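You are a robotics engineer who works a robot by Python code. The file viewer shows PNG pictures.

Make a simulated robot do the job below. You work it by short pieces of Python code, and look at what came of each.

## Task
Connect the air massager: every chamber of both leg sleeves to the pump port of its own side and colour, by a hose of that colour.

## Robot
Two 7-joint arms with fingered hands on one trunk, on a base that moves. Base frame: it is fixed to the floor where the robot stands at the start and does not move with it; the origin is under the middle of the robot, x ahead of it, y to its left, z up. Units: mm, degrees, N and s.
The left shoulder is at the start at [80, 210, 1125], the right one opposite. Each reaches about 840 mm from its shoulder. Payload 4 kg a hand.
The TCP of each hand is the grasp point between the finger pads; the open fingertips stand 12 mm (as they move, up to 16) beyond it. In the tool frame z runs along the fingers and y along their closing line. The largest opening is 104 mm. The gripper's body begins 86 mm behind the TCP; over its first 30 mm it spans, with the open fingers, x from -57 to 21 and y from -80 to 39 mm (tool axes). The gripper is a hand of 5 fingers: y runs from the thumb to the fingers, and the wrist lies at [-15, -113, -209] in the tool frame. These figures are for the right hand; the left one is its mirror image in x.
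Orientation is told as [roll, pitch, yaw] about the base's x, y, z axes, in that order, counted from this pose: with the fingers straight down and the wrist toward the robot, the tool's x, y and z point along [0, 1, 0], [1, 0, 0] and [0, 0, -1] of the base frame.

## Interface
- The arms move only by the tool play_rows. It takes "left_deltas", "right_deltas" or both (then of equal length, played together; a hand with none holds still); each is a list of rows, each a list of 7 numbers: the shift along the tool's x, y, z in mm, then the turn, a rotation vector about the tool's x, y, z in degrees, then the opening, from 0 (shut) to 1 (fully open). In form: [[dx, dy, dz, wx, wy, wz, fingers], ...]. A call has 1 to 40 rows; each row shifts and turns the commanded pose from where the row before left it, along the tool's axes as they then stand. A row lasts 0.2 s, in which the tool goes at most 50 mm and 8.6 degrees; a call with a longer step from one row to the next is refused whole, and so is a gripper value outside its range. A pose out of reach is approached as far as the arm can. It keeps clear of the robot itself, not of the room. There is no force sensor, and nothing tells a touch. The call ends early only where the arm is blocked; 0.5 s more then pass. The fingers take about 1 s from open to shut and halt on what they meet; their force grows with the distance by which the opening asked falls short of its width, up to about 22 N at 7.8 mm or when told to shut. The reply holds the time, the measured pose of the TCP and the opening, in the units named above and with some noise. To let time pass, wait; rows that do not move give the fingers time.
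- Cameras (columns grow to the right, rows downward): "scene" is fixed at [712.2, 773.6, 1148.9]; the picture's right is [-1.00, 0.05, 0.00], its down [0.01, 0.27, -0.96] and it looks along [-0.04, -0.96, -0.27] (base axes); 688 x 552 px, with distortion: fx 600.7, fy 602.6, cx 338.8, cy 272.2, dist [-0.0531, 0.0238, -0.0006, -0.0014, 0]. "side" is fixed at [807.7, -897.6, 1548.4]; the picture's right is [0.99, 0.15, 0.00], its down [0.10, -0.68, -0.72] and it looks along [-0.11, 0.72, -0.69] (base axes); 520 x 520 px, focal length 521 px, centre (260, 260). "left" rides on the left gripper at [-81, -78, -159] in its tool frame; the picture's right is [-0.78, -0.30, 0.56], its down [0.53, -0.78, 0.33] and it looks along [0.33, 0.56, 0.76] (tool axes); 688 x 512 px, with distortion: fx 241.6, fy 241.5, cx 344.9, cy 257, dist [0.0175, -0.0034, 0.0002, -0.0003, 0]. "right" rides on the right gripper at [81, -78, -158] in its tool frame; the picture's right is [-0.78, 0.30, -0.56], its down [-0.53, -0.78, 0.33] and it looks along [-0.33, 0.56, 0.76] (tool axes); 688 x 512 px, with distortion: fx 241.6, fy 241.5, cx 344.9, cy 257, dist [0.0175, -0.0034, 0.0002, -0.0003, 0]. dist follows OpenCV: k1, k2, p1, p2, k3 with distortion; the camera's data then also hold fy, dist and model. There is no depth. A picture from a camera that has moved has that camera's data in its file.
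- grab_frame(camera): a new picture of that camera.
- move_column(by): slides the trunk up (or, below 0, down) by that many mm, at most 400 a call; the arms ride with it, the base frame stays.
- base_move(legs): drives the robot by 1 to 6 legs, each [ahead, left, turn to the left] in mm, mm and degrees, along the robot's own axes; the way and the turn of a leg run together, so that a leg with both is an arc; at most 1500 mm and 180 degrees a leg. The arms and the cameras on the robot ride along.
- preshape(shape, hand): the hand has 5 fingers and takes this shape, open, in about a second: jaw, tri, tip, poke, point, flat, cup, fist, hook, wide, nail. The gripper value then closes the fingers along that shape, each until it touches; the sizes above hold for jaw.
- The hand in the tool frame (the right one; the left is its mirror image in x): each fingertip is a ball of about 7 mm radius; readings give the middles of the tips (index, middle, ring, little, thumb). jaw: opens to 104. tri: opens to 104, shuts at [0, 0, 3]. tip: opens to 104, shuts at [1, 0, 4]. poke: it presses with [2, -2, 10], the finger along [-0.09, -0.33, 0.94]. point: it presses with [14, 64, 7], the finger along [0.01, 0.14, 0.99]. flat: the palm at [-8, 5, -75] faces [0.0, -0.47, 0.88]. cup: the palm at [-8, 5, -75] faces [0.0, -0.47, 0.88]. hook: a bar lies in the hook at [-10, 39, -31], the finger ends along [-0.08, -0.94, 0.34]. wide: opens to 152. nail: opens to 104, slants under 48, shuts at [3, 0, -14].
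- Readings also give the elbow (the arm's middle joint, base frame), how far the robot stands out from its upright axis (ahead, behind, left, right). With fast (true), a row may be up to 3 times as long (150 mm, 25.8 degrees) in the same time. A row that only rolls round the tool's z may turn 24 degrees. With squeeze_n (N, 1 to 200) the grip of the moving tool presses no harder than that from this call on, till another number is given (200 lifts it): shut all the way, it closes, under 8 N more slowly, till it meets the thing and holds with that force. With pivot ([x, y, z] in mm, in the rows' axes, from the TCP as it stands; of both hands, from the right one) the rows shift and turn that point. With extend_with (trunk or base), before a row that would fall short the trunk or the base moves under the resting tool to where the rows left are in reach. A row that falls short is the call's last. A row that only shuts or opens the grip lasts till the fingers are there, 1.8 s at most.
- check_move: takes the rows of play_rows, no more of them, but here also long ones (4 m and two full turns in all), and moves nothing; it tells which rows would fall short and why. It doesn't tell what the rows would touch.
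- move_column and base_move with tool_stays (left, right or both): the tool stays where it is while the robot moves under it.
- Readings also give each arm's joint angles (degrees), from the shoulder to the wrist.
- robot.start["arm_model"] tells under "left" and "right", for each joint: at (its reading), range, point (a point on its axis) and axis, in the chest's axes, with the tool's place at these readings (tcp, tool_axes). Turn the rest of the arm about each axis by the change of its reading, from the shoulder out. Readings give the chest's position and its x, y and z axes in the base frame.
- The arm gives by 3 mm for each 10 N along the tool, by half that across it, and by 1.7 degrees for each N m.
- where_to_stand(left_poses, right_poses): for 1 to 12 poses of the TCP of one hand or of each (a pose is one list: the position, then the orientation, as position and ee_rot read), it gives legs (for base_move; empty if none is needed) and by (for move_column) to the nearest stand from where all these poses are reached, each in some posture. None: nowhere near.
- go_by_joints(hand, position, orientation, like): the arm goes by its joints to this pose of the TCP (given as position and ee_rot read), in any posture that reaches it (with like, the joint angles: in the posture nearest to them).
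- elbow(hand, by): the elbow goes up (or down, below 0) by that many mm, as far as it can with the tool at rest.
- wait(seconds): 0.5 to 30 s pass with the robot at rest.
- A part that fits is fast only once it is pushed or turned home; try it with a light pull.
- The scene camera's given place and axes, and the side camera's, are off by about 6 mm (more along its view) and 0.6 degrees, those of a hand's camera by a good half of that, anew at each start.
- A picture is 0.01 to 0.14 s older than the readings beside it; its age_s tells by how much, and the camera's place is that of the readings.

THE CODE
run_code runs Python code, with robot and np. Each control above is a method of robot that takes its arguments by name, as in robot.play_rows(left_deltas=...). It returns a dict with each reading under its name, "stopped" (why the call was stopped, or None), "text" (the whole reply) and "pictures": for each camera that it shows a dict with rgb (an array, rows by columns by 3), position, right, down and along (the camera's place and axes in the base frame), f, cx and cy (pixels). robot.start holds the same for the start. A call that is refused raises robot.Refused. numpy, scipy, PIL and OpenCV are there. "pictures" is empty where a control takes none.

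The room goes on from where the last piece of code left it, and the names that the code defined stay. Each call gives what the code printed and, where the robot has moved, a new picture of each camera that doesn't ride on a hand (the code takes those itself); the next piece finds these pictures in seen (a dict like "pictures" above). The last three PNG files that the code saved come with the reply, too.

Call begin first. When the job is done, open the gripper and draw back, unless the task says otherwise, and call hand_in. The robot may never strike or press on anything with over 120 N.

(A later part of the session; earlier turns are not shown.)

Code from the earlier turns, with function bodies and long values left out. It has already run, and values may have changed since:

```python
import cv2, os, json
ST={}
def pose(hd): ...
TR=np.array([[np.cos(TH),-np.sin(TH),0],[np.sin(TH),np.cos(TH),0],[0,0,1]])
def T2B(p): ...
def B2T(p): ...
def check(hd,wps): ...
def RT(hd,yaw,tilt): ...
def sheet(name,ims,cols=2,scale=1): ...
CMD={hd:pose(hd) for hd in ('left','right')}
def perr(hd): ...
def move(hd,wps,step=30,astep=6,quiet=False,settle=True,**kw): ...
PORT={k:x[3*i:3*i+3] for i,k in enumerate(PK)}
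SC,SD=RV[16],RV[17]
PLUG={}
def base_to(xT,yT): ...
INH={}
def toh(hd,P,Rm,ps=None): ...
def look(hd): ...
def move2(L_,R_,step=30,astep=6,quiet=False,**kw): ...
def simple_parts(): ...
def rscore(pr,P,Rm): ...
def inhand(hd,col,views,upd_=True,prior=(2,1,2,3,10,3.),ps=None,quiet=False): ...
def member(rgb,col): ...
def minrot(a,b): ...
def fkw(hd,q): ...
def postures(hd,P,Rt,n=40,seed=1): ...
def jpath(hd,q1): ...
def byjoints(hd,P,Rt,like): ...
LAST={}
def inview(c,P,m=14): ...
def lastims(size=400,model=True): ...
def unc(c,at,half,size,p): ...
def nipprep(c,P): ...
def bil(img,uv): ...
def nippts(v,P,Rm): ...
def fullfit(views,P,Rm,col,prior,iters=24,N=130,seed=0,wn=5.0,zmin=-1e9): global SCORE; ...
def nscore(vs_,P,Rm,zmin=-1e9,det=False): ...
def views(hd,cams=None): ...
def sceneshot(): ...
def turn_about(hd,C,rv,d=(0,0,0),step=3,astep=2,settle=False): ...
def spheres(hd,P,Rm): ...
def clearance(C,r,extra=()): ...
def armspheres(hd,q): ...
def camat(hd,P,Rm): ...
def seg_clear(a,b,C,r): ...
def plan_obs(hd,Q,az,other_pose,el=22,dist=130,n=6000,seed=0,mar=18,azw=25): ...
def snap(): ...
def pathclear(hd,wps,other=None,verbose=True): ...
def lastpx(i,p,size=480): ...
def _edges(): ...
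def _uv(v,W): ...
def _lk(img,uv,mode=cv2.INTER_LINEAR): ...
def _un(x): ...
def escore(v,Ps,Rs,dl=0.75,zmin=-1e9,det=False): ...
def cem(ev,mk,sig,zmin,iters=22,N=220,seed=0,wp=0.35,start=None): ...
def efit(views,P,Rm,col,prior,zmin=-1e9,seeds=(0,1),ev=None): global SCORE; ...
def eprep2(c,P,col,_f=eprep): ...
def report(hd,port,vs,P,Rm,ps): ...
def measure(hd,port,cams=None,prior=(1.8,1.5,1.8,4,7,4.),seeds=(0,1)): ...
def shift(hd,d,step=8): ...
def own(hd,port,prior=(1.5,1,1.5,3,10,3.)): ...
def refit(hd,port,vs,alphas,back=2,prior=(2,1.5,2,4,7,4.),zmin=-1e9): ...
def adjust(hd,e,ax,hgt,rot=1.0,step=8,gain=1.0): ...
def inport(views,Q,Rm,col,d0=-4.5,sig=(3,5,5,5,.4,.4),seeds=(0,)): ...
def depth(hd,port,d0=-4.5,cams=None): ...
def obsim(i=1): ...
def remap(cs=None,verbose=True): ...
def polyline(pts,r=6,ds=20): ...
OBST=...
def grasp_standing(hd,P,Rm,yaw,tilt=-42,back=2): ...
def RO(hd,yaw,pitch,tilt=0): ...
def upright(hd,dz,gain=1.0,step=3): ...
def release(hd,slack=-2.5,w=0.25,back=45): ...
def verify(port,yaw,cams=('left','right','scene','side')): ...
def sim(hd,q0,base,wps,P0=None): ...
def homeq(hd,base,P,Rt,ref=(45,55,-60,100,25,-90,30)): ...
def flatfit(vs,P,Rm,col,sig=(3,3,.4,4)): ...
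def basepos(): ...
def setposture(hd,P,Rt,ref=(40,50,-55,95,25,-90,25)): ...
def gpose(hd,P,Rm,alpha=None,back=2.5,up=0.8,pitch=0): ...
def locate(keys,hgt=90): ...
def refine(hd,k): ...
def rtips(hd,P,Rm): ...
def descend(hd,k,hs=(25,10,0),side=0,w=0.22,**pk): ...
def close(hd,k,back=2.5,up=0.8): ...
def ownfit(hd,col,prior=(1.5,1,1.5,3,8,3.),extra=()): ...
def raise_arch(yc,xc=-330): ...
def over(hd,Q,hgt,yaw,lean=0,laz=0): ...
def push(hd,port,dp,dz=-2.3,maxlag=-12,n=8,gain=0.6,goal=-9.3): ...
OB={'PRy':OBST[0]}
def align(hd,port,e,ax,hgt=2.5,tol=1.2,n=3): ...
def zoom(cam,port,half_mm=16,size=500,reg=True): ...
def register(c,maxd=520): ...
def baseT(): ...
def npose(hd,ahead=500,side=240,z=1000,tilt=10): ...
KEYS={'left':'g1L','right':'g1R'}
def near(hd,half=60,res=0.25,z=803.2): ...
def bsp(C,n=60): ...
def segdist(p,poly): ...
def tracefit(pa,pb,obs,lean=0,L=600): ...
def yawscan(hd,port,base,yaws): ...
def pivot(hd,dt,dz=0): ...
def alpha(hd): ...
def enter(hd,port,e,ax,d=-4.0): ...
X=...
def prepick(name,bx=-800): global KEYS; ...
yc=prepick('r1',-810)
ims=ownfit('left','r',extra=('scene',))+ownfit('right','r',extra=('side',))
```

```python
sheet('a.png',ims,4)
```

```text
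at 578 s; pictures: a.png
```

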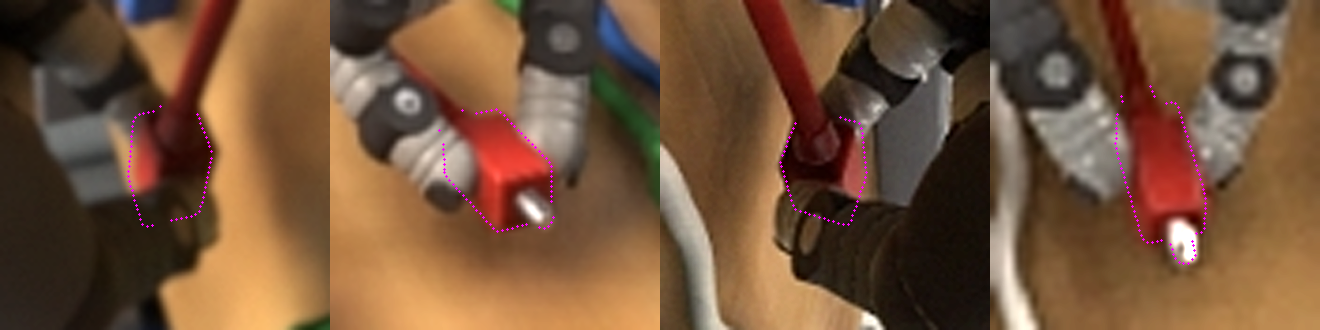

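```python
raise_arch(yc,-300)
ims=ownfit('left','r')+ownfit('right','r')
yawscan('left','PRr',(-737,-170),(40,50,60,65,70,80))
yawscan('right','SRr',(-737,-170),(-40,-50,-60,-70,-80,-90))
sheet('a.png',ims,4)
```

```text
left T [-298.87  251.06 1042.1 ] rpy [-39.9   0.2  34.6] w 8.2 q [ 29.  25. -14. 114.  33. -90.  34.] elb [-642.  318.  958.]
  err [-1.2   0.14 -2.1 ] [ 0.03 -0.22  0.1 ]
right T [-300.15 -158.11 1041.  ] rpy [39.9 -0.2 -5.3] w 12.2 q [ 28.  24.  -8. 115.  33. -91.  31.] elb [-639. -207.  954.]
  err [ 0.24 -0.34 -1.  ] [0.12 0.19 0.  ]
left inh [-1.1 -1.3  5.9] al 51 side -6 lean [6. 3.] sc 1 w 8.2
right inh [-2.6 -0.4  7. ] al 43 side 3 lean [-1.  8.] sc 4 w 12.2
  PRr 40 hose -1 (PRy,3) box 12 (5) ik err 0.0 margin 41 [ -6.  48. -16.  43. -13. -37.  80.]
  PRr 50 hose 5 (PRy,3) box 12 (5) ik err 0.0 margin 39 [-11.  49. -12.  41. -29. -43.  97.]
  PRr 60 hose 12 (PRy,3) box 12 (5) ik err 0.0 margin 33 [-16.  52.  -9.  35. -41. -50. 112.]
  PRr 65 hose 14 (PRy,0) box 12 (5) ik err 0.0 margin 28 [-18.  55.  -9.  30. -44. -54. 119.]
  PRr 70 hose 15 (PRy,0) box 12 (5) ik err 0.0 margin 21 [-20.  59. -10.  23. -47. -57. 126.]
  PRr 80 hose 17 (PRy,0) box 12 (5) ik err 48.6 margin 0 [-25.  73. -20.   2. -43. -59. 144.]
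  SRr -40 hose -11 (PRy,4) box -0 (3) ik err 0.0 margin 70 [ -9.  21. -15.  72. -17. -41.  91.]
  SRr -50 hose -3 (PRy,4) box 7 (5) ik err 0.0 margin 63 [-17.  22. -10.  71. -32. -48. 109.]
  SRr -60 hose 2 (PRy,3) box 10 (4) ik err 0.0 margin 49 [-25.  25.  -6.  67. -42. -56. 123.]
  SRr -70 hose 6 (PRy,3) box 10 (4) ik err 0.0 margin 39 [-33.  29.   1.  61. -50. -64. 133.]
  SRr -80 hose 12 (PRy,3) box 12 (4) ik err 0.0 margin 29 [-39.  35.   8.  53. -58. -70. 143.]
  SRr -90 hose 19 (PRy,3) box 15 (4) ik err 0.0 margin 19 [-43.  42.  14.  41. -65. -76. 153.]
at 587 s; pictures: scene, side, a.png
```

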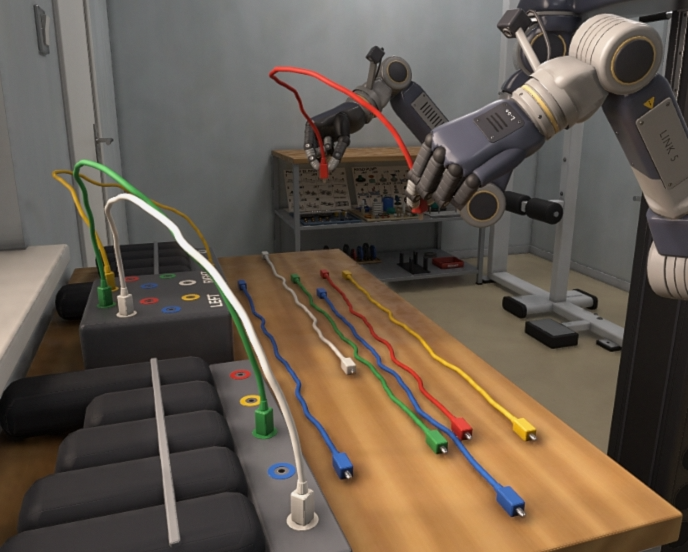

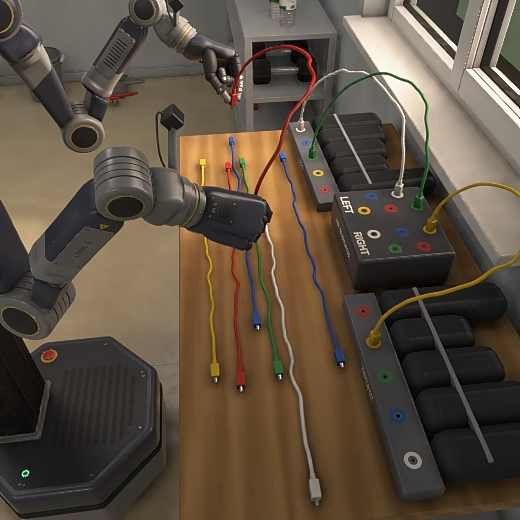

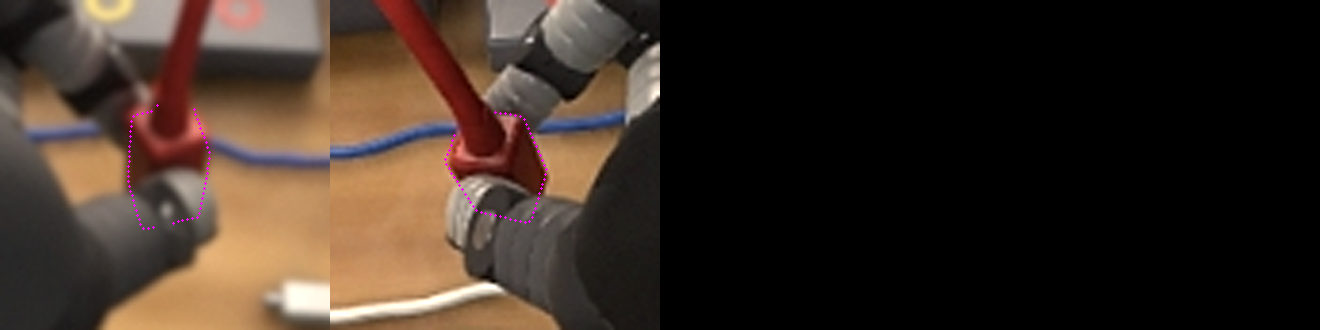

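```python
b=baseT()
move2(over('left',T2B((-290,b[1]+150,1010)),0,25,lean=8,laz=200),over('right',T2B((-290,b[1]-180,1010)),0,-10,lean=15,laz=130),step=15,astep=4,quiet=True)
base_to(-737,-160)
remap()
ims=ownfit('left','r')+ownfit('right','r')
L1=over('left',T2B((-80,-50,980)),0,50,lean=5,laz=180); R1=over('right',T2B((-200,-340,960)),0,-20,lean=15,laz=100)
pathclear('left',[L1]); pathclear('right',[R1])
move2(L1,R1,step=18,astep=4,quiet=True)
L_=over('left',PORT['PRr'],30,60); pathclear('left',[L_])
move('left',[L_],step=15,astep=4)
LAST['cams']=('left','right','scene','side')
e,ax=measure('left','PRr')
print([(c['hand'],c.get('reg')) for c in LAST['views']])
sheet('a.png',lastims(330)+lastims(330,False),len(LAST['views']))
```

```text
base [-739.61 -158.4     0.  ] 15.7 chest z 1237.3
SL 4 shift [0.1 0. ] turn -0.06; SR 3 shift [-0.1  0. ] turn 0.07; P 9 shift [ 0.  -0.1] turn 0.01; 
left inh [-1.7 -0.8  5.9] al 49 side -6 lean [-7. -4.] sc 3 w 8.2
right inh [-1.3 -0.3  8.2] al 45 side 3 lean [-10.   9.] sc 3 w 11.9
 clearance (105, 1, array([ -86.,  -46., 1006.])) joint margin 30 q2min 14 q end [ -0.  31. -24.  89. -23. -65.  88.]
 clearance (142, 15, array([-215., -337., 1022.])) joint margin 32 q2min 19 q end [ 22.  19. -14. 110.  19. -80.  29.]
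 clearance (17, 0, array([ 29., -81., 942.])) joint margin 37 q2min 34 q end [-13.  55. -21.  39. -31. -56. 112.]
left T [ 30.26 -82.48 940.8 ] rpy [-40.7  -6.4  74.4] w 8.3 q [-13.  54. -20.  40. -32. -56. 111.] elb [-437.   13. 1044.]
  err [-1.94  1.    0.96] [-0.17  0.11  0.23]
PRr tip [ 1.6 -1.6 30.3] lean [-0.4 -0. ] | inh [-2.6 -0.1  4.8] al 50 sc 10 sp 0.0 w 8.3 lag [-1.6  1.5  1. ]
[('left', (['SLy', 'SLr'], 0.03)), ('right', (['PLy', 'PRw', 'SRr'], 0.02)), ('scene', None), ('side', None)]
at 597 s; pictures: scene, side, a.png
```

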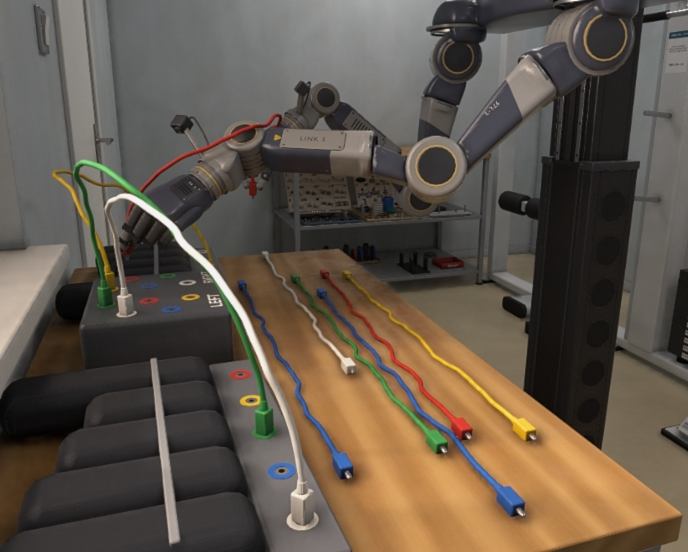

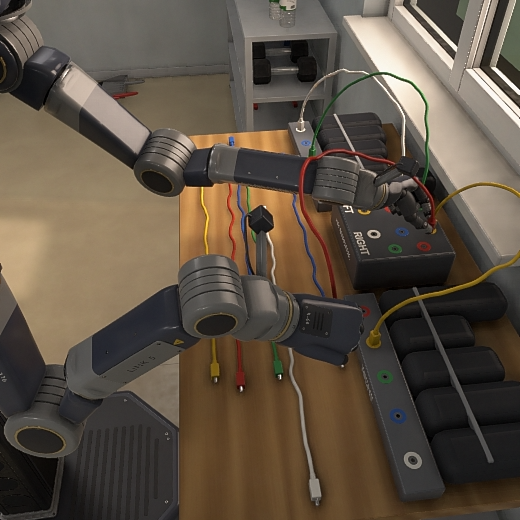

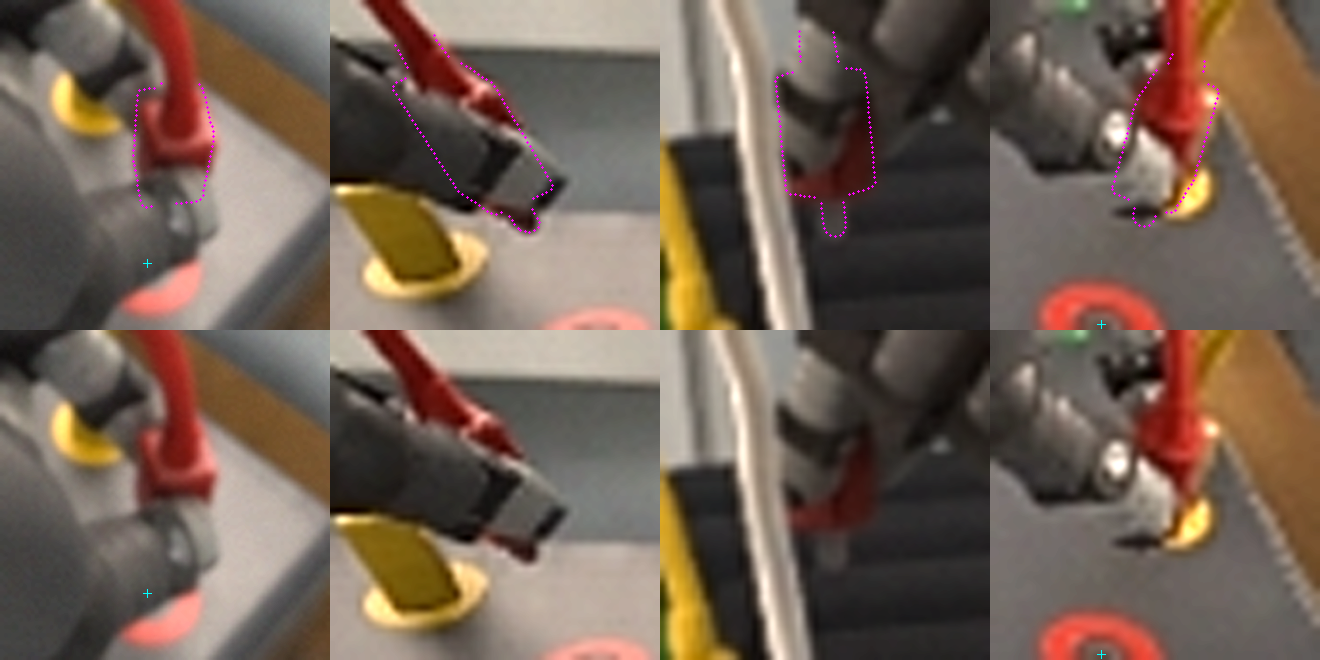

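```python
cs={n:look(n) for n in ('left','right','scene','side')}
sheet('a.png',[cs['left']['rgb'],cs['right']['rgb'],cv2.resize(cs['scene']['rgb'][70:300,80:380],None,fx=2.25,fy=2.25,interpolation=cv2.INTER_CUBIC),cv2.resize(cs['side']['rgb'][120:350,220:520],None,fx=2.25,fy=2.25,interpolation=cv2.INTER_CUBIC)],2)
print(B2T(cs['left']['position']),B2T(cs['right']['position']))
```

```text
[ -55.7  -147.09 1104.5 ] [-294.39 -320.43 1161.46]
at 597 s; pictures: a.png
```

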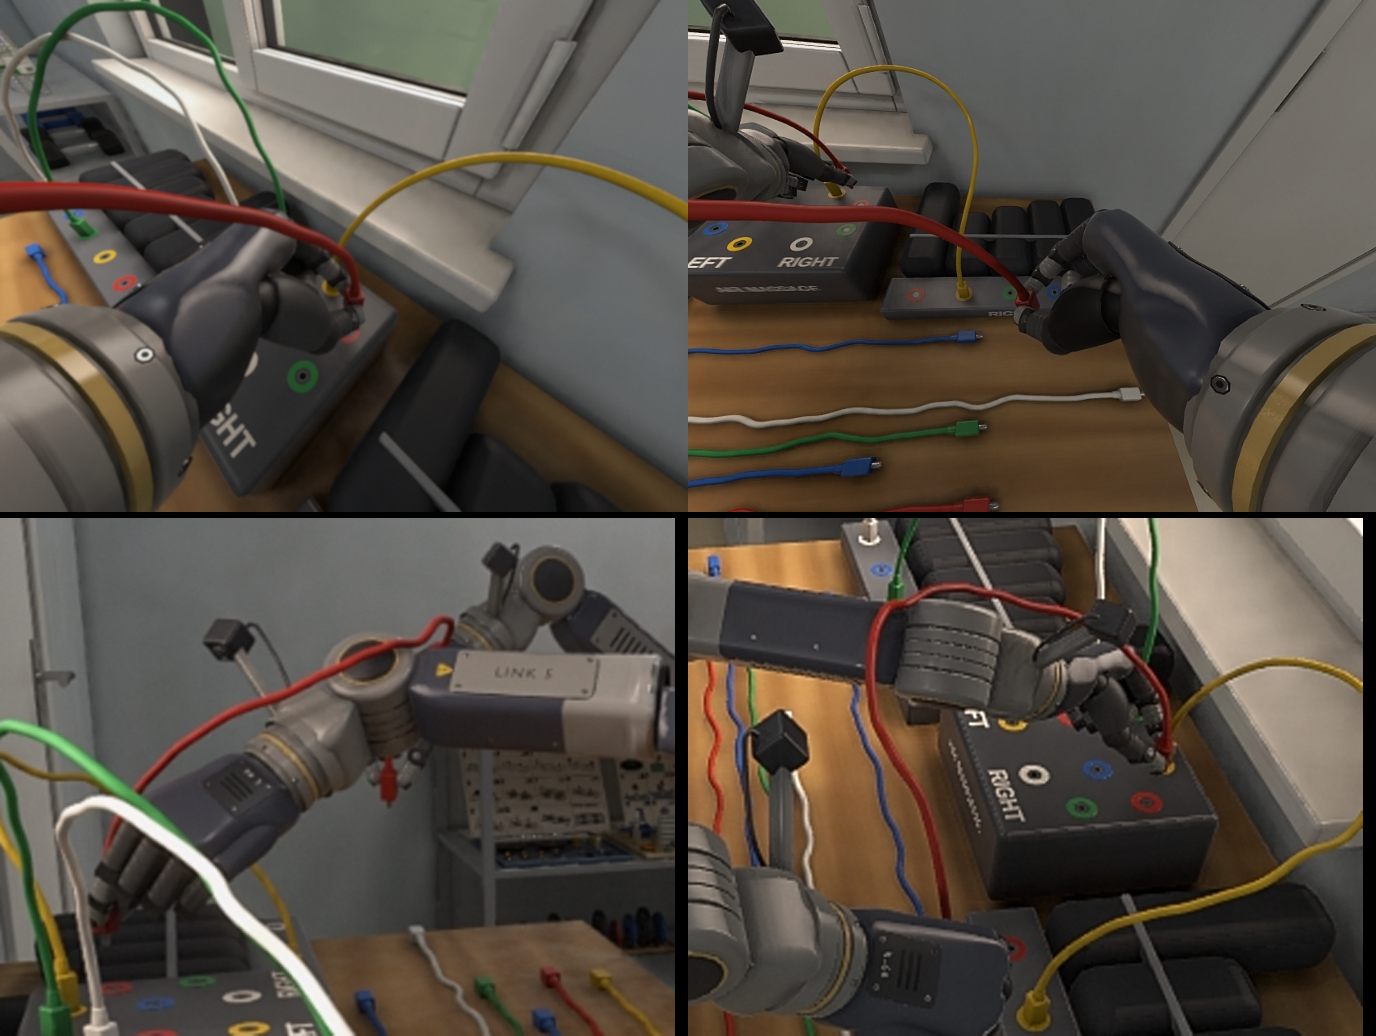

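```python
R1=over('right',T2B((-170,-320,1080)),0,-25,lean=10,laz=40)
R2=over('right',T2B((-110,-300,1130)),0,-35,lean=22,laz=10)
pathclear('right',[R1,R2])
print(check('right',[R1,R2]))
move('right',[R1],step=15,astep=4)
def quad():
    cs={n:look(n) for n in ('left','right','scene','side')}
    sheet('a.png',[cs['left']['rgb'],cs['right']['rgb']],2)
quad()
```

```text
clearance (127, 1, array([-134., -312., 1134.])) joint margin 5 q2min 23 q end [   7.   70.  -12.   73.   16. -110.   63.]
every row is in reach
right fingertips at the last pose, as now bent (base frame): [[941.0, -372.0, 1152.0], [928.0, -408.0, 1205.0], [918.0, -424.0, 1204.0], [911.0, -435.0, 1203.0], [920.0, -364.0, 1160.0]]
right T [-167.65 -320.24 1108.6 ] rpy [ 35.7   7.8 -11.5] w 12.0 q [  14.   48.  -10.  102.   22. -105.   50.] elb [-451. -415. 1021.]
  err [ 0.43 -1.04  1.26] [ 0.15 -0.22 -0.01]
at 600 s; pictures: scene, side, a.png
```

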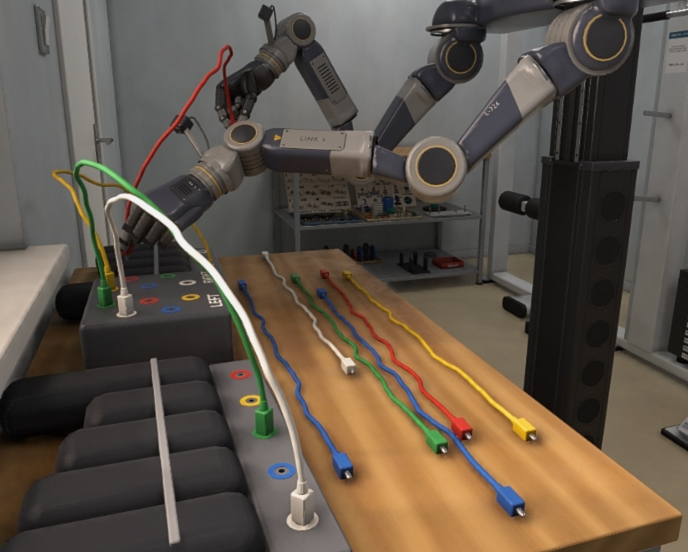

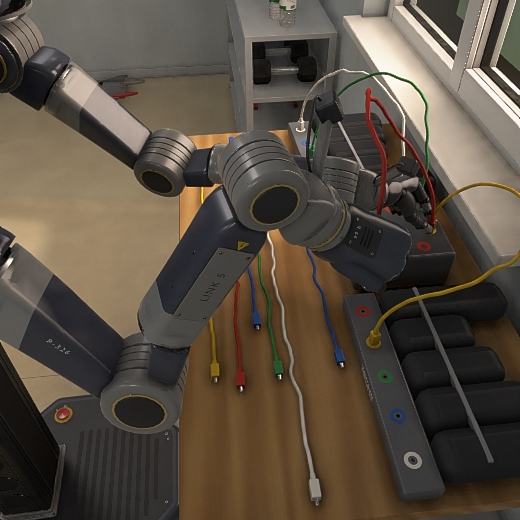

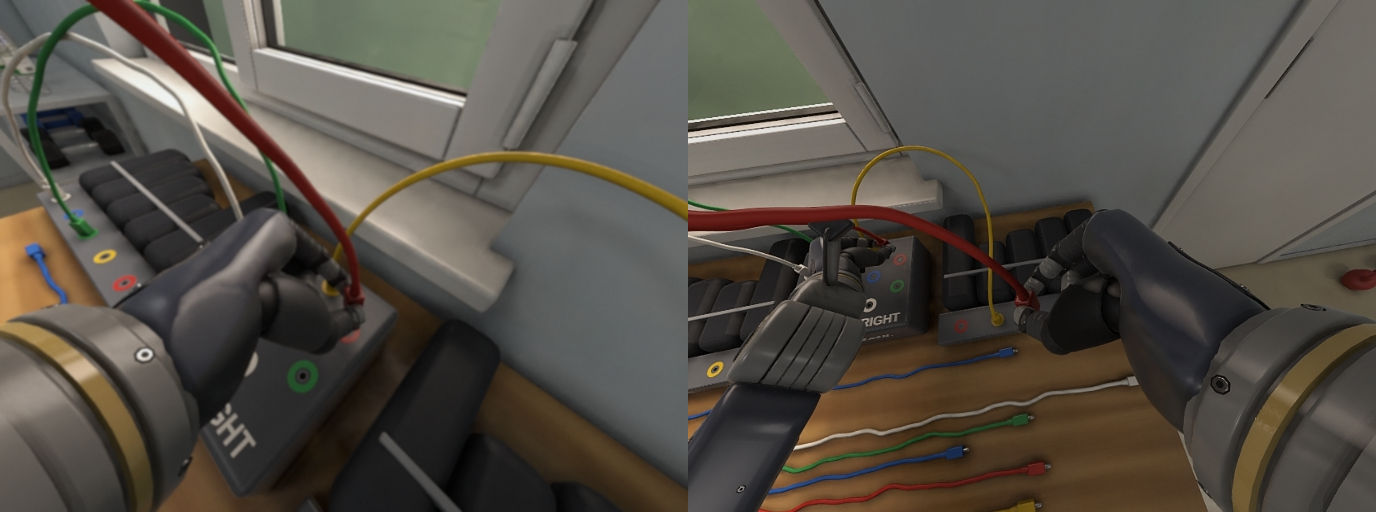

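```python
R2=over('right',T2B((-100,-350,1075)),0,-32,lean=20,laz=20)
pathclear('right',[R2])
move('right',[R2],step=12,astep=3)
quad()
```

```text
clearance (137, 1, array([-149., -329., 1108.])) joint margin 11 q2min 51 q end [  13.   62.  -11.   75.   17. -102.   53.]
right T [ -93.65 -351.85 1103.4 ] rpy [ 28.8  15.2 -20.8] w 12.0 q [  14.   61.  -12.   77.   17. -103.   54.] elb [-407. -426. 1076.]
  err [1.   1.21 0.6 ] [-0.08  0.15  0.1 ]
at 604 s; pictures: scene, side, a.png
```

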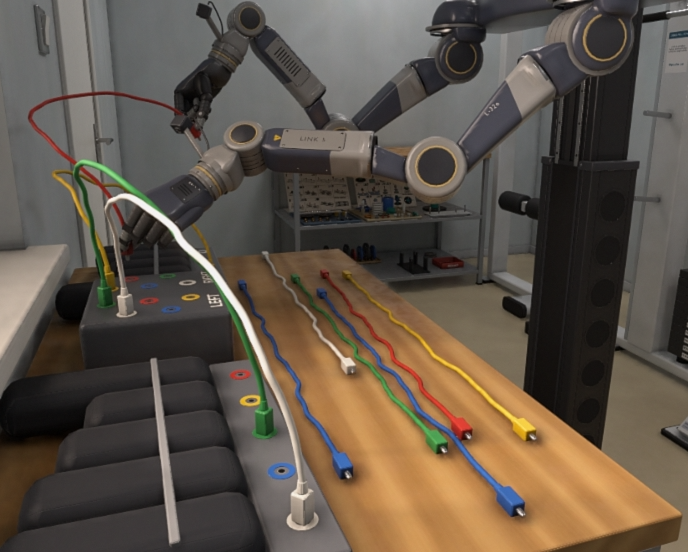

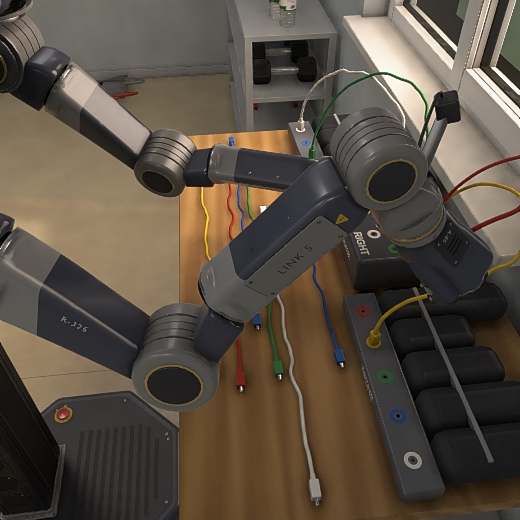

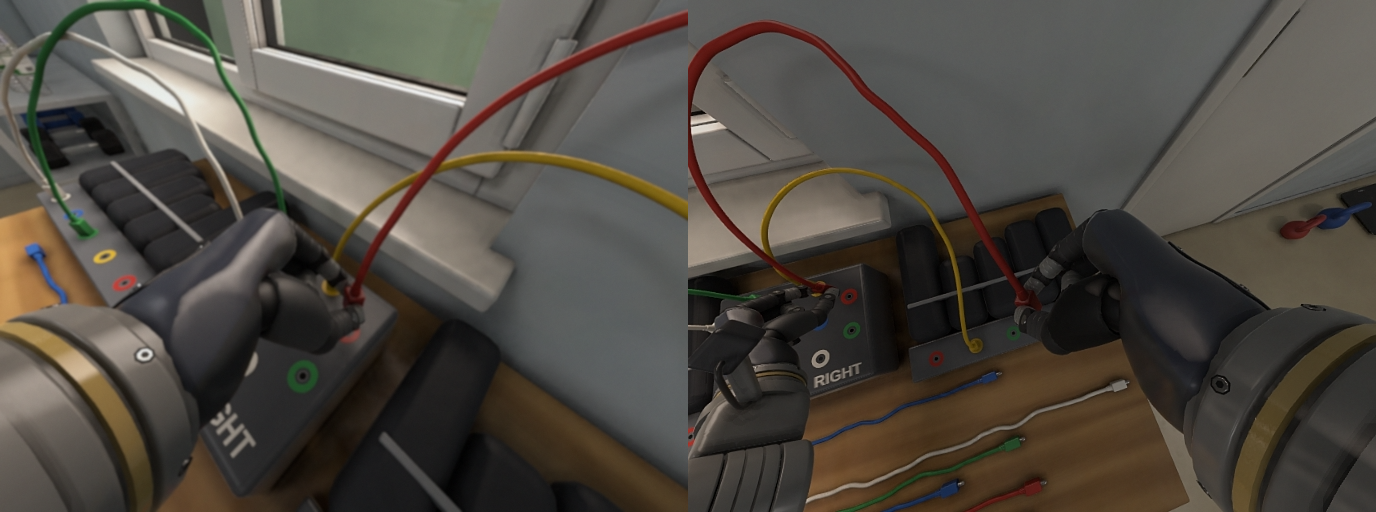

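```python
R2=over('right',T2B((-190,-350,975)),0,-22,lean=9,laz=60)
pathclear('right',[R2])
move('right',[R2],step=15,astep=4,quiet=True)
ims=ownfit('right','r')
vs=views('left'); e,ax=refit('left','PRr',vs,(35,43,50))
print([(c['hand'],c.get('reg')) for c in LAST['views']])
sheet('a.png',lastims(330)+lastims(330,False),len(LAST['views']))
```

```text
clearance (127, 15, array([-173., -351., 1021.])) joint margin 14 q2min 27 q end [ 22.  27. -11. 105.  25. -88.  36.]
right inh [-3.5 -0.   6.8] al 27 side 6 lean [ 9. 25.] sc 1 w 12.3
[(13, 43), (13, 35), (13, 50)]
PRr tip [-1.7  0.8 29. ] lean [ 6.5 -6.4] | inh [-1.5 -0.8  5.3] al 41 sc 13 sp 0.0 w 8.2 lag [-1.7  1.4  1.4]
[('left', (['SLy', 'SLr'], 0.02)), ('right', (['PRw', 'PRb', 'PRg', 'PRr', 'SRr'], 0.04)), ('scene', None), ('side', None)]
at 614 s; pictures: scene, side, a.png
```

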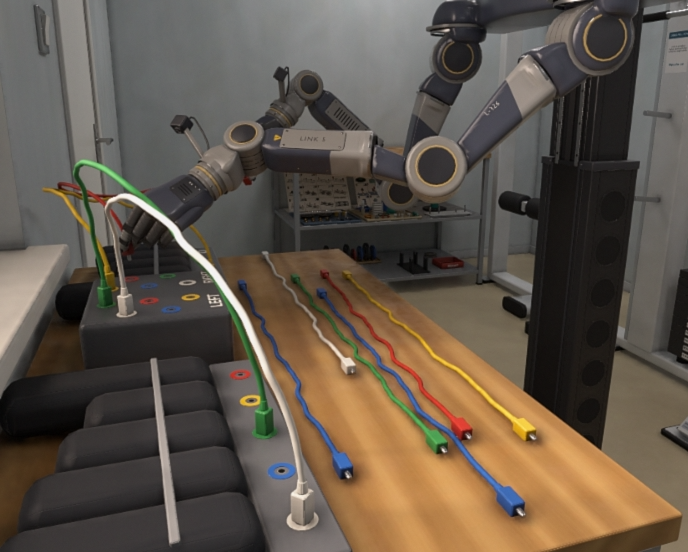

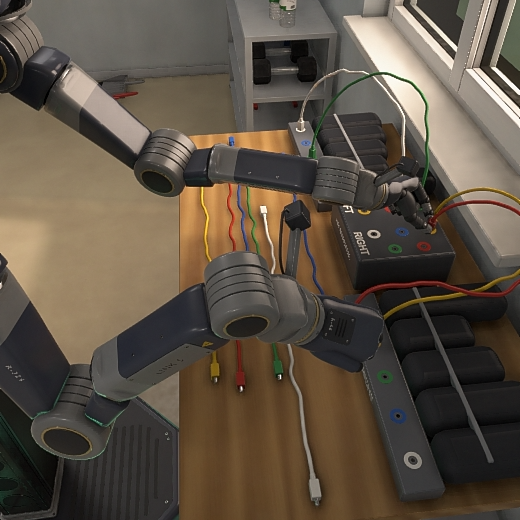

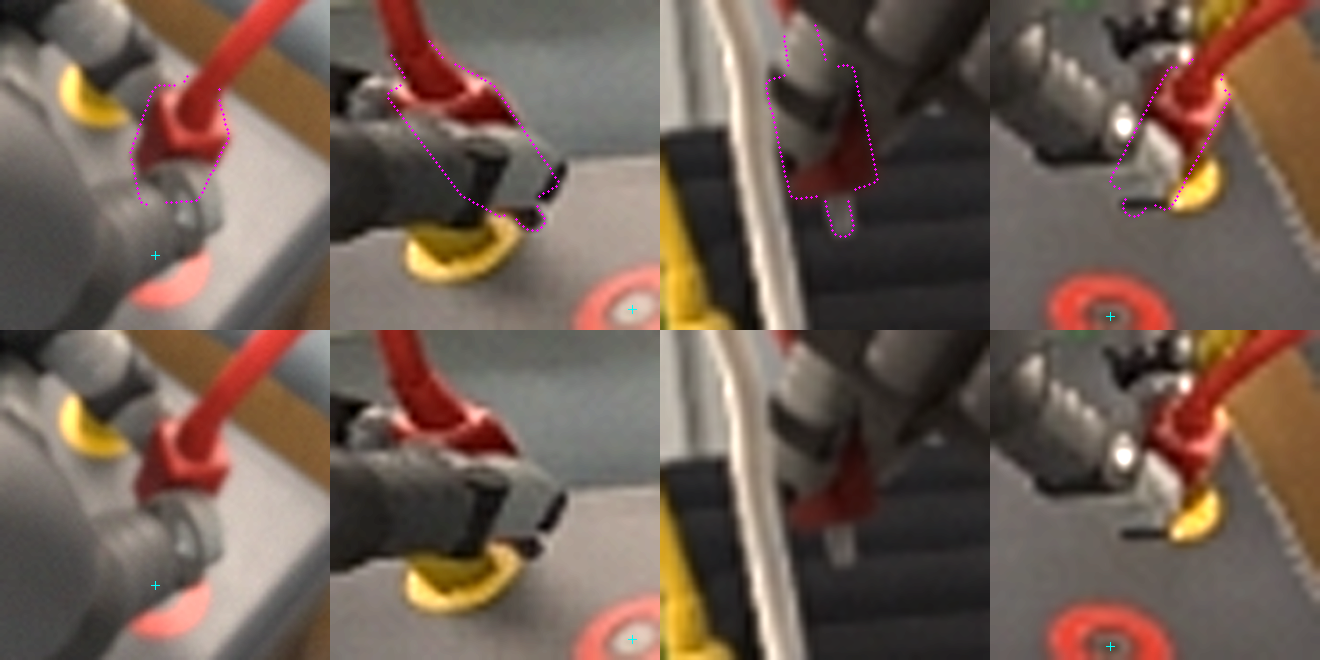

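```python
R2=(T2B((-200,-330,985)),RT('right',8,-48))
pathclear('right',[R2]); move('right',[R2],step=15,astep=5,quiet=True)
adjust('left',e,ax,10,step=10); e,ax=measure('left','PRr',prior=(1.8,1.5,1.8,4,9,4.))
e,ax=align('left','PRr',e,ax)
print([(c['hand'],c.get('reg')) for c in LAST['views']])
sheet('a.png',lastims(400)+[zoom('scene','PRr',size=400),zoom('right','PRr',size=400),zoom('side','PRr',size=400)]+ownfit('right','r'),4)
```

```text
clearance (129, 5, array([-200., -330.,  985.])) joint margin 25 q2min 27 q end [ 27.  30.  -6.  86.  57. -90.   3.]
PRr tip [-3.4  1.4 10.3] lean [ 6.  -0.6] | inh [-0.9  0.2  4.3] al 35 sc 11 sp 0.4 w 8.3 lag [-1.5  1.4  2.1]
PRr tip [0.2 0.5 3. ] lean [1.2 0.1] | inh [-1.4 -0.6  4.2] al 35 sc 17 sp 0.0 w 8.3 lag [-2.2  1.   2.4]
[('left', (['SLy', 'SLr', 'PLb'], 0.06)), ('right', (['PRw', 'PRg', 'SRr'], 0.04)), ('scene', None), ('side', None)]
right inh [-5.2 -0.3  6.5] al 28 side 12 lean [-14.  12.] sc -2 w 12.3
at 626 s; pictures: scene, side, a.png
```

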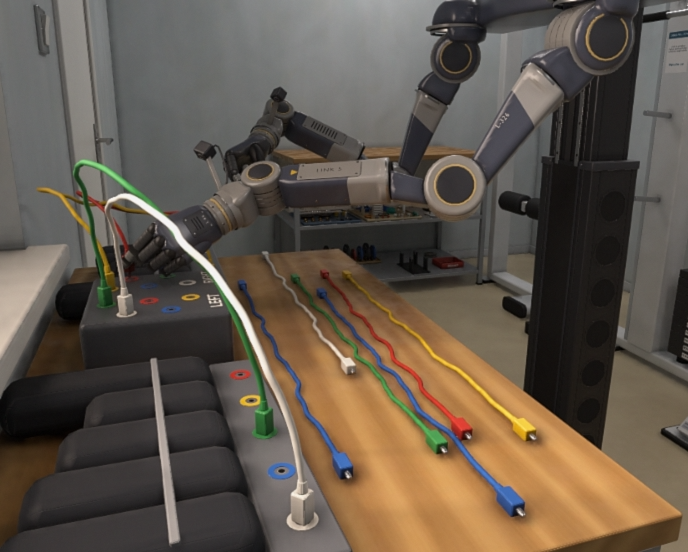

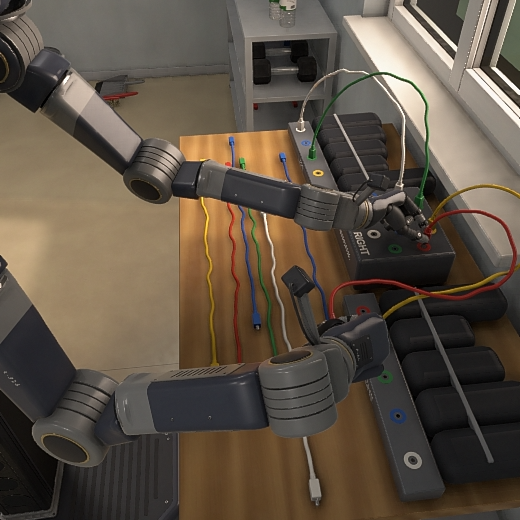

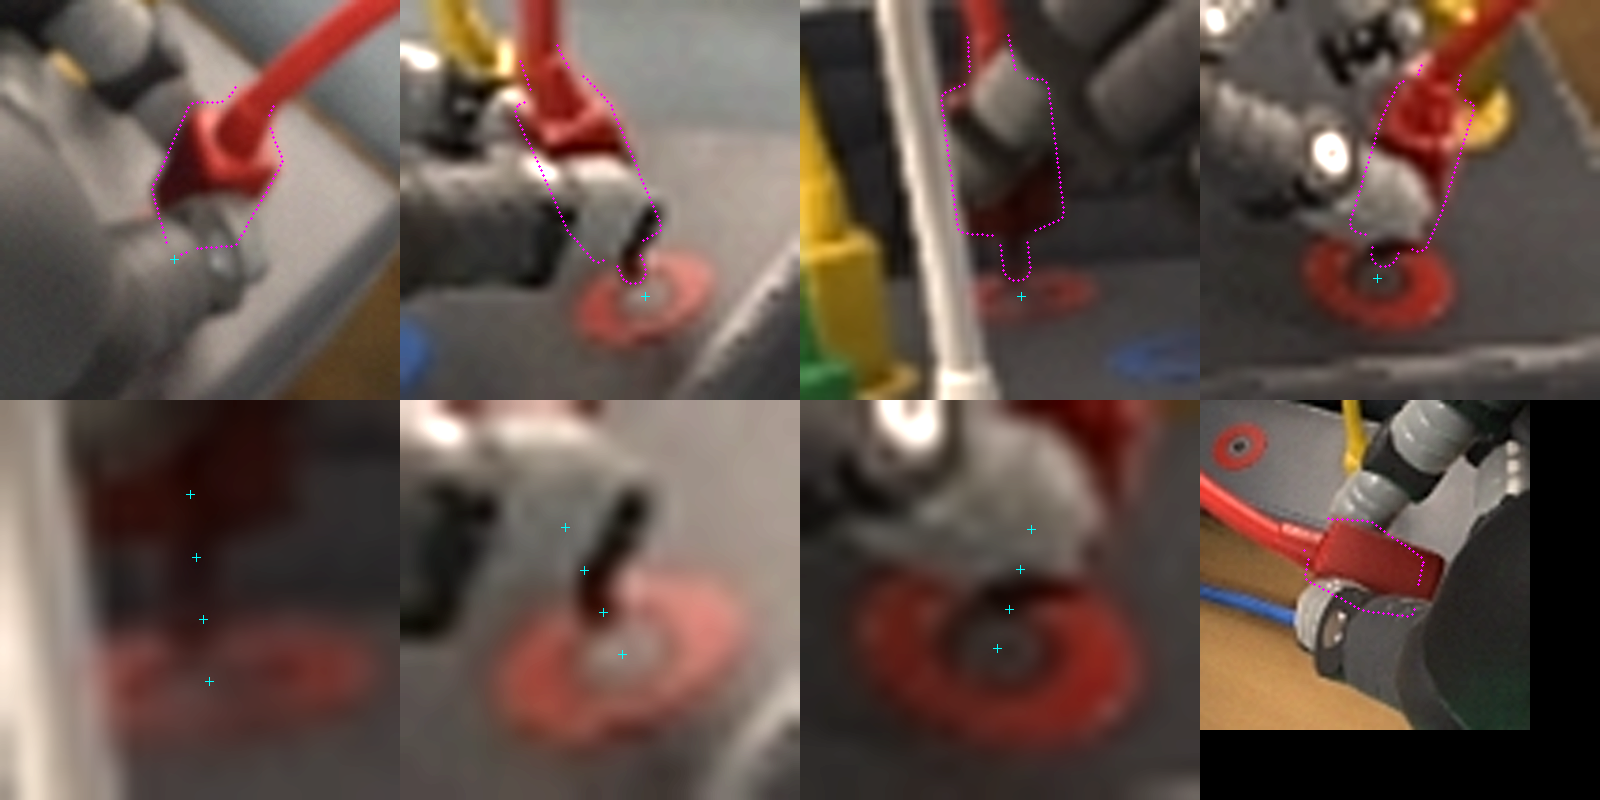

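```python
def knuck(hd):
    C,r=spheres(hd,*pose(hd)); d=clearance(C[2:],r[2:]); return round(d.min(),1),int(d.argmin()+2)
print(knuck('left'))
dp=enter('left','PRr',e,ax,d=-4.5); print(knuck('left'),alpha('left'))
sheet('a.png',lastims(400)+[zoom('scene','PRr',size=400),zoom('right','PRr',size=400),zoom('side','PRr',size=400)],4)
```

```text
(np.float64(4.3), 5)
PRr depth -1.9 lean [ 1.9 -2.6] sc 15 cmd z 906.8 lag [-2.   1.  -0.9] inh [-2.2 -1.9  5.5] w 8.3
(np.float64(-0.4), 5) 32.962685300425875
at 627 s; pictures: scene, side, a.png
```

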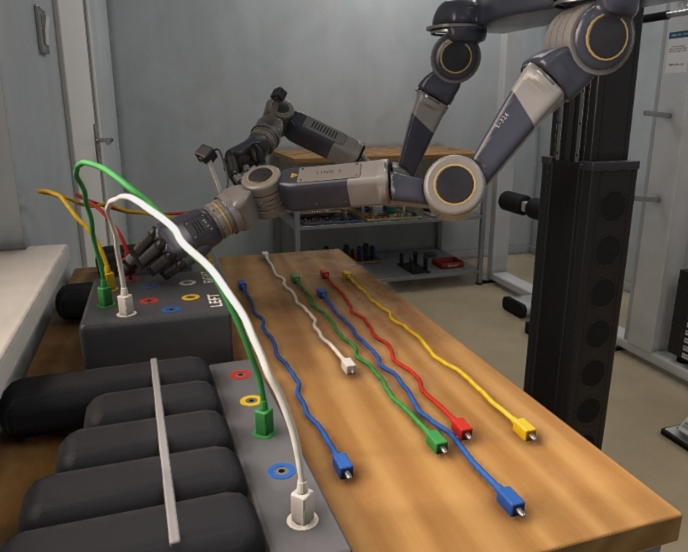

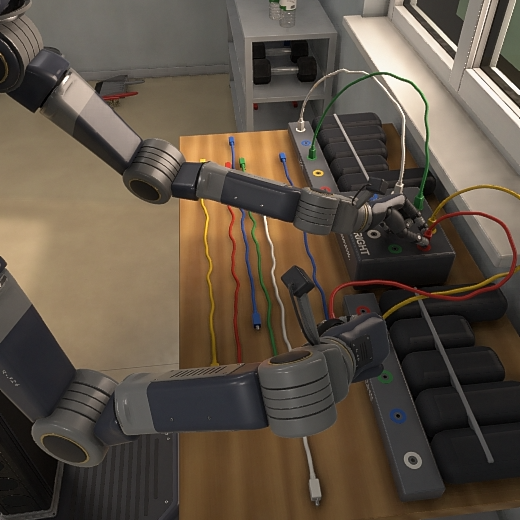

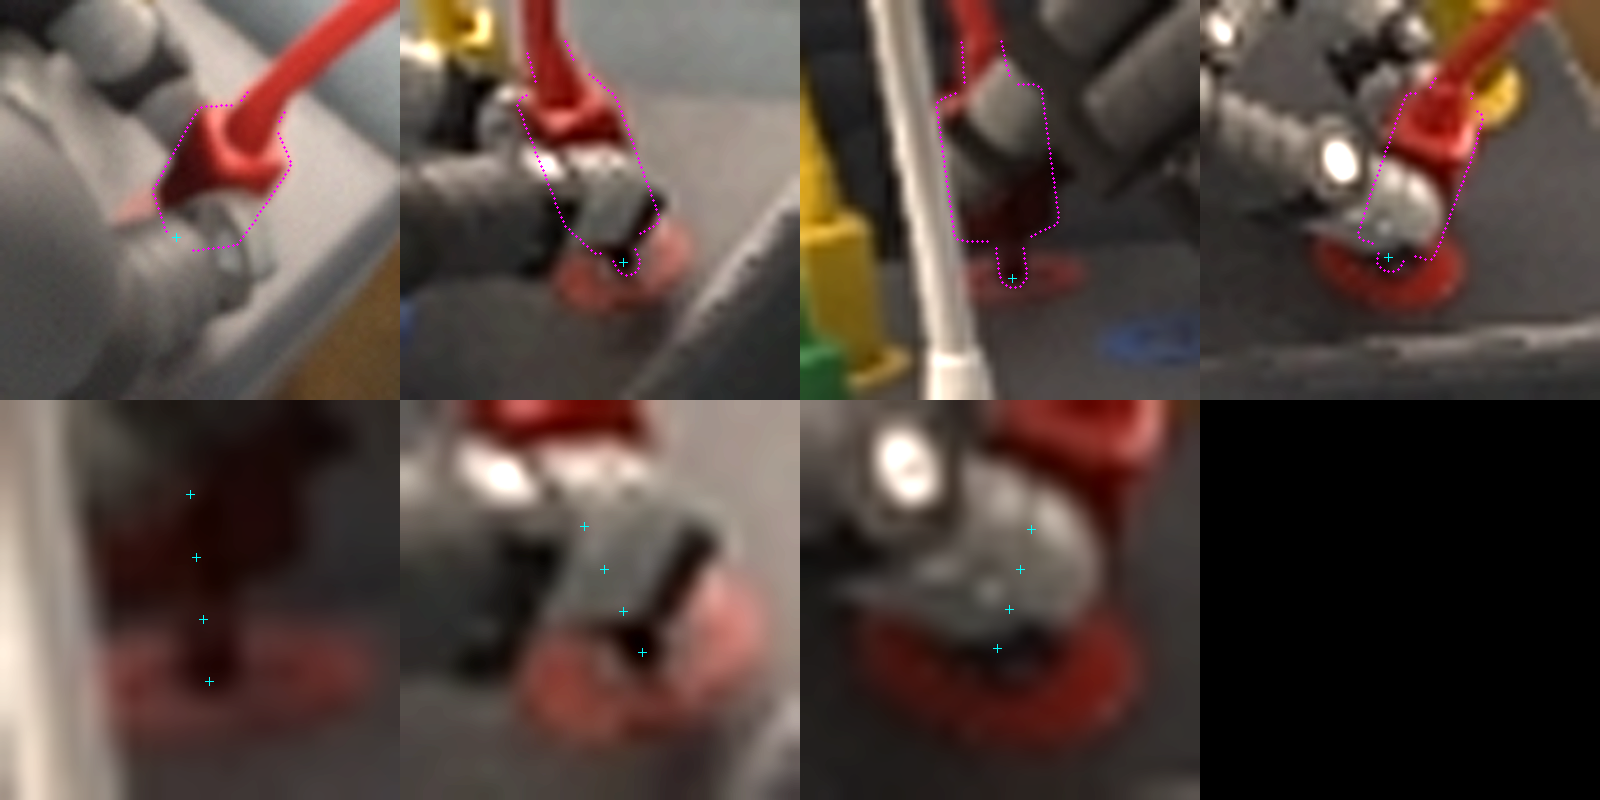

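```python
for i in range(2):
    pivot('left',7,dz=-1.5)
    dp=depth('left','PRr',d0=dp-0.7); print(knuck('left'),alpha('left'))
    upright('left',-0.5,0.0)
sheet('a.png',lastims(400)+[zoom('scene','PRr',size=400),zoom('right','PRr',size=400),zoom('side','PRr',size=400)],4)
```

```text
PRr depth -3.2 lean [ 1.8 -1.5] sc 13 cmd z 905.6 lag [-1.9  0.8  0.6] inh [-2.4 -1.5  3. ] w 9.0
(np.float64(5.0), 5) 40.36861374107264
PRr depth -0.8 lean [ 2.5 -8.6] sc 5 cmd z 904.0 lag [-2.9  1.6 -1.9] inh [-5.  -2.1  2.3] w 9.0
(np.float64(14.1), 5) 43.5860391084079
at 632 s; pictures: scene, side, a.png
```

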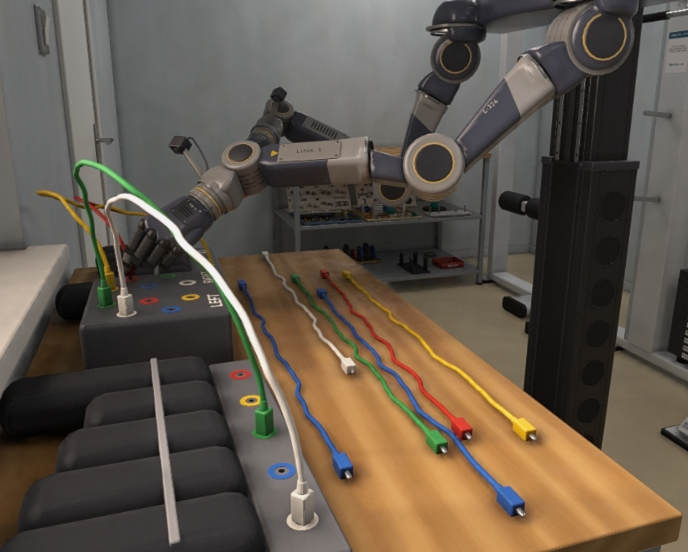

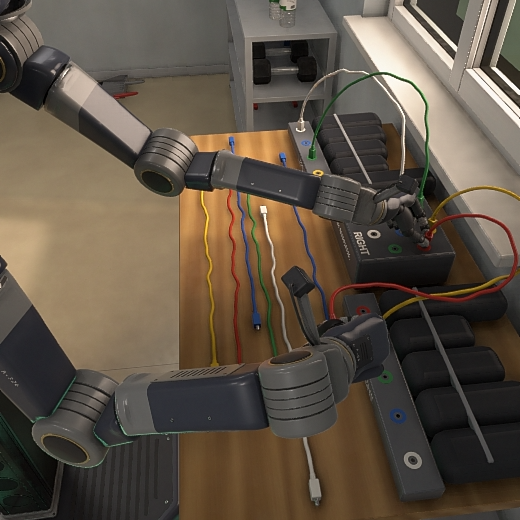

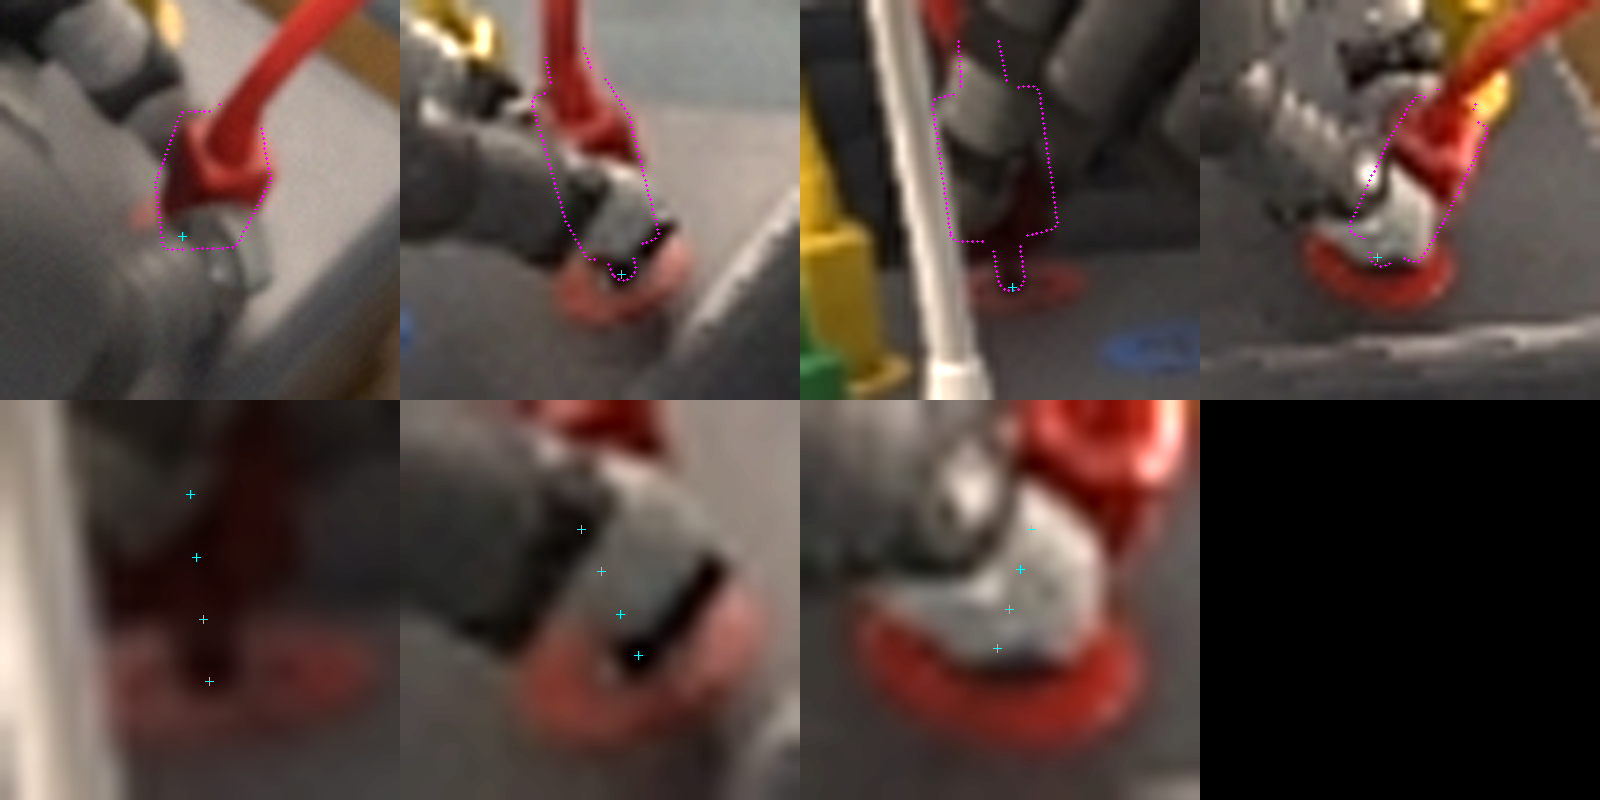

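```python
def depth(hd,port,d0=-4.5,cams=None,multi=(0,)):
    LAST['cams']=cams or LAST['cams']; vs=views(hd); ps=next((c.get('true') for c in vs if c['hand']==hd),None) or pose(hd)
    res=[]
    for j,dd in enumerate(multi):
        P,Rm,dp=inport(vs,PORT[port],LAST['R'],port[2],d0=d0+dd,seeds=(j,)); res.append((LAST['score'],P,Rm,dp))
    if len(res)>1: print([(round(r[0],1),round(r[3],1)) for r in res])
    LAST['score'],P,Rm,dp=max(res,key=lambda a:a[0]); INH[hd]=toh(hd,P,Rm,ps)
    print('%s depth %.1f lean'%(port,dp),np.degrees(-(Rm[:,2]@TR)[:2]).round(1),'sc %.0f cmd z %.1f lag'%(LAST['score'],CMD[hd][0][2]),(perr(hd)[0]@TR).round(1),'inh',INH[hd][0].round(1),'al %.0f knuck'%alpha(hd),knuck(hd)[0])
    LAST.update(views=vs,P=P,R=Rm,port=port,dp=dp); return dp
dp=depth('left','PRr',d0=-3,multi=(0,-1.5,-3))
sheet('a.png',lastims(400),4)
```

```text
[(9.1, np.float64(-0.8)), (8.7, np.float64(-0.8)), (7.8, np.float64(-3.0))]
PRr depth -0.8 lean [ 1.3 -8.4] sc 9 cmd z 903.5 lag [-2.4  1.8 -2.5] inh [-5.2 -2.2  2.7] al 45 knuck 14.2
at 632 s; pictures: a.png
```

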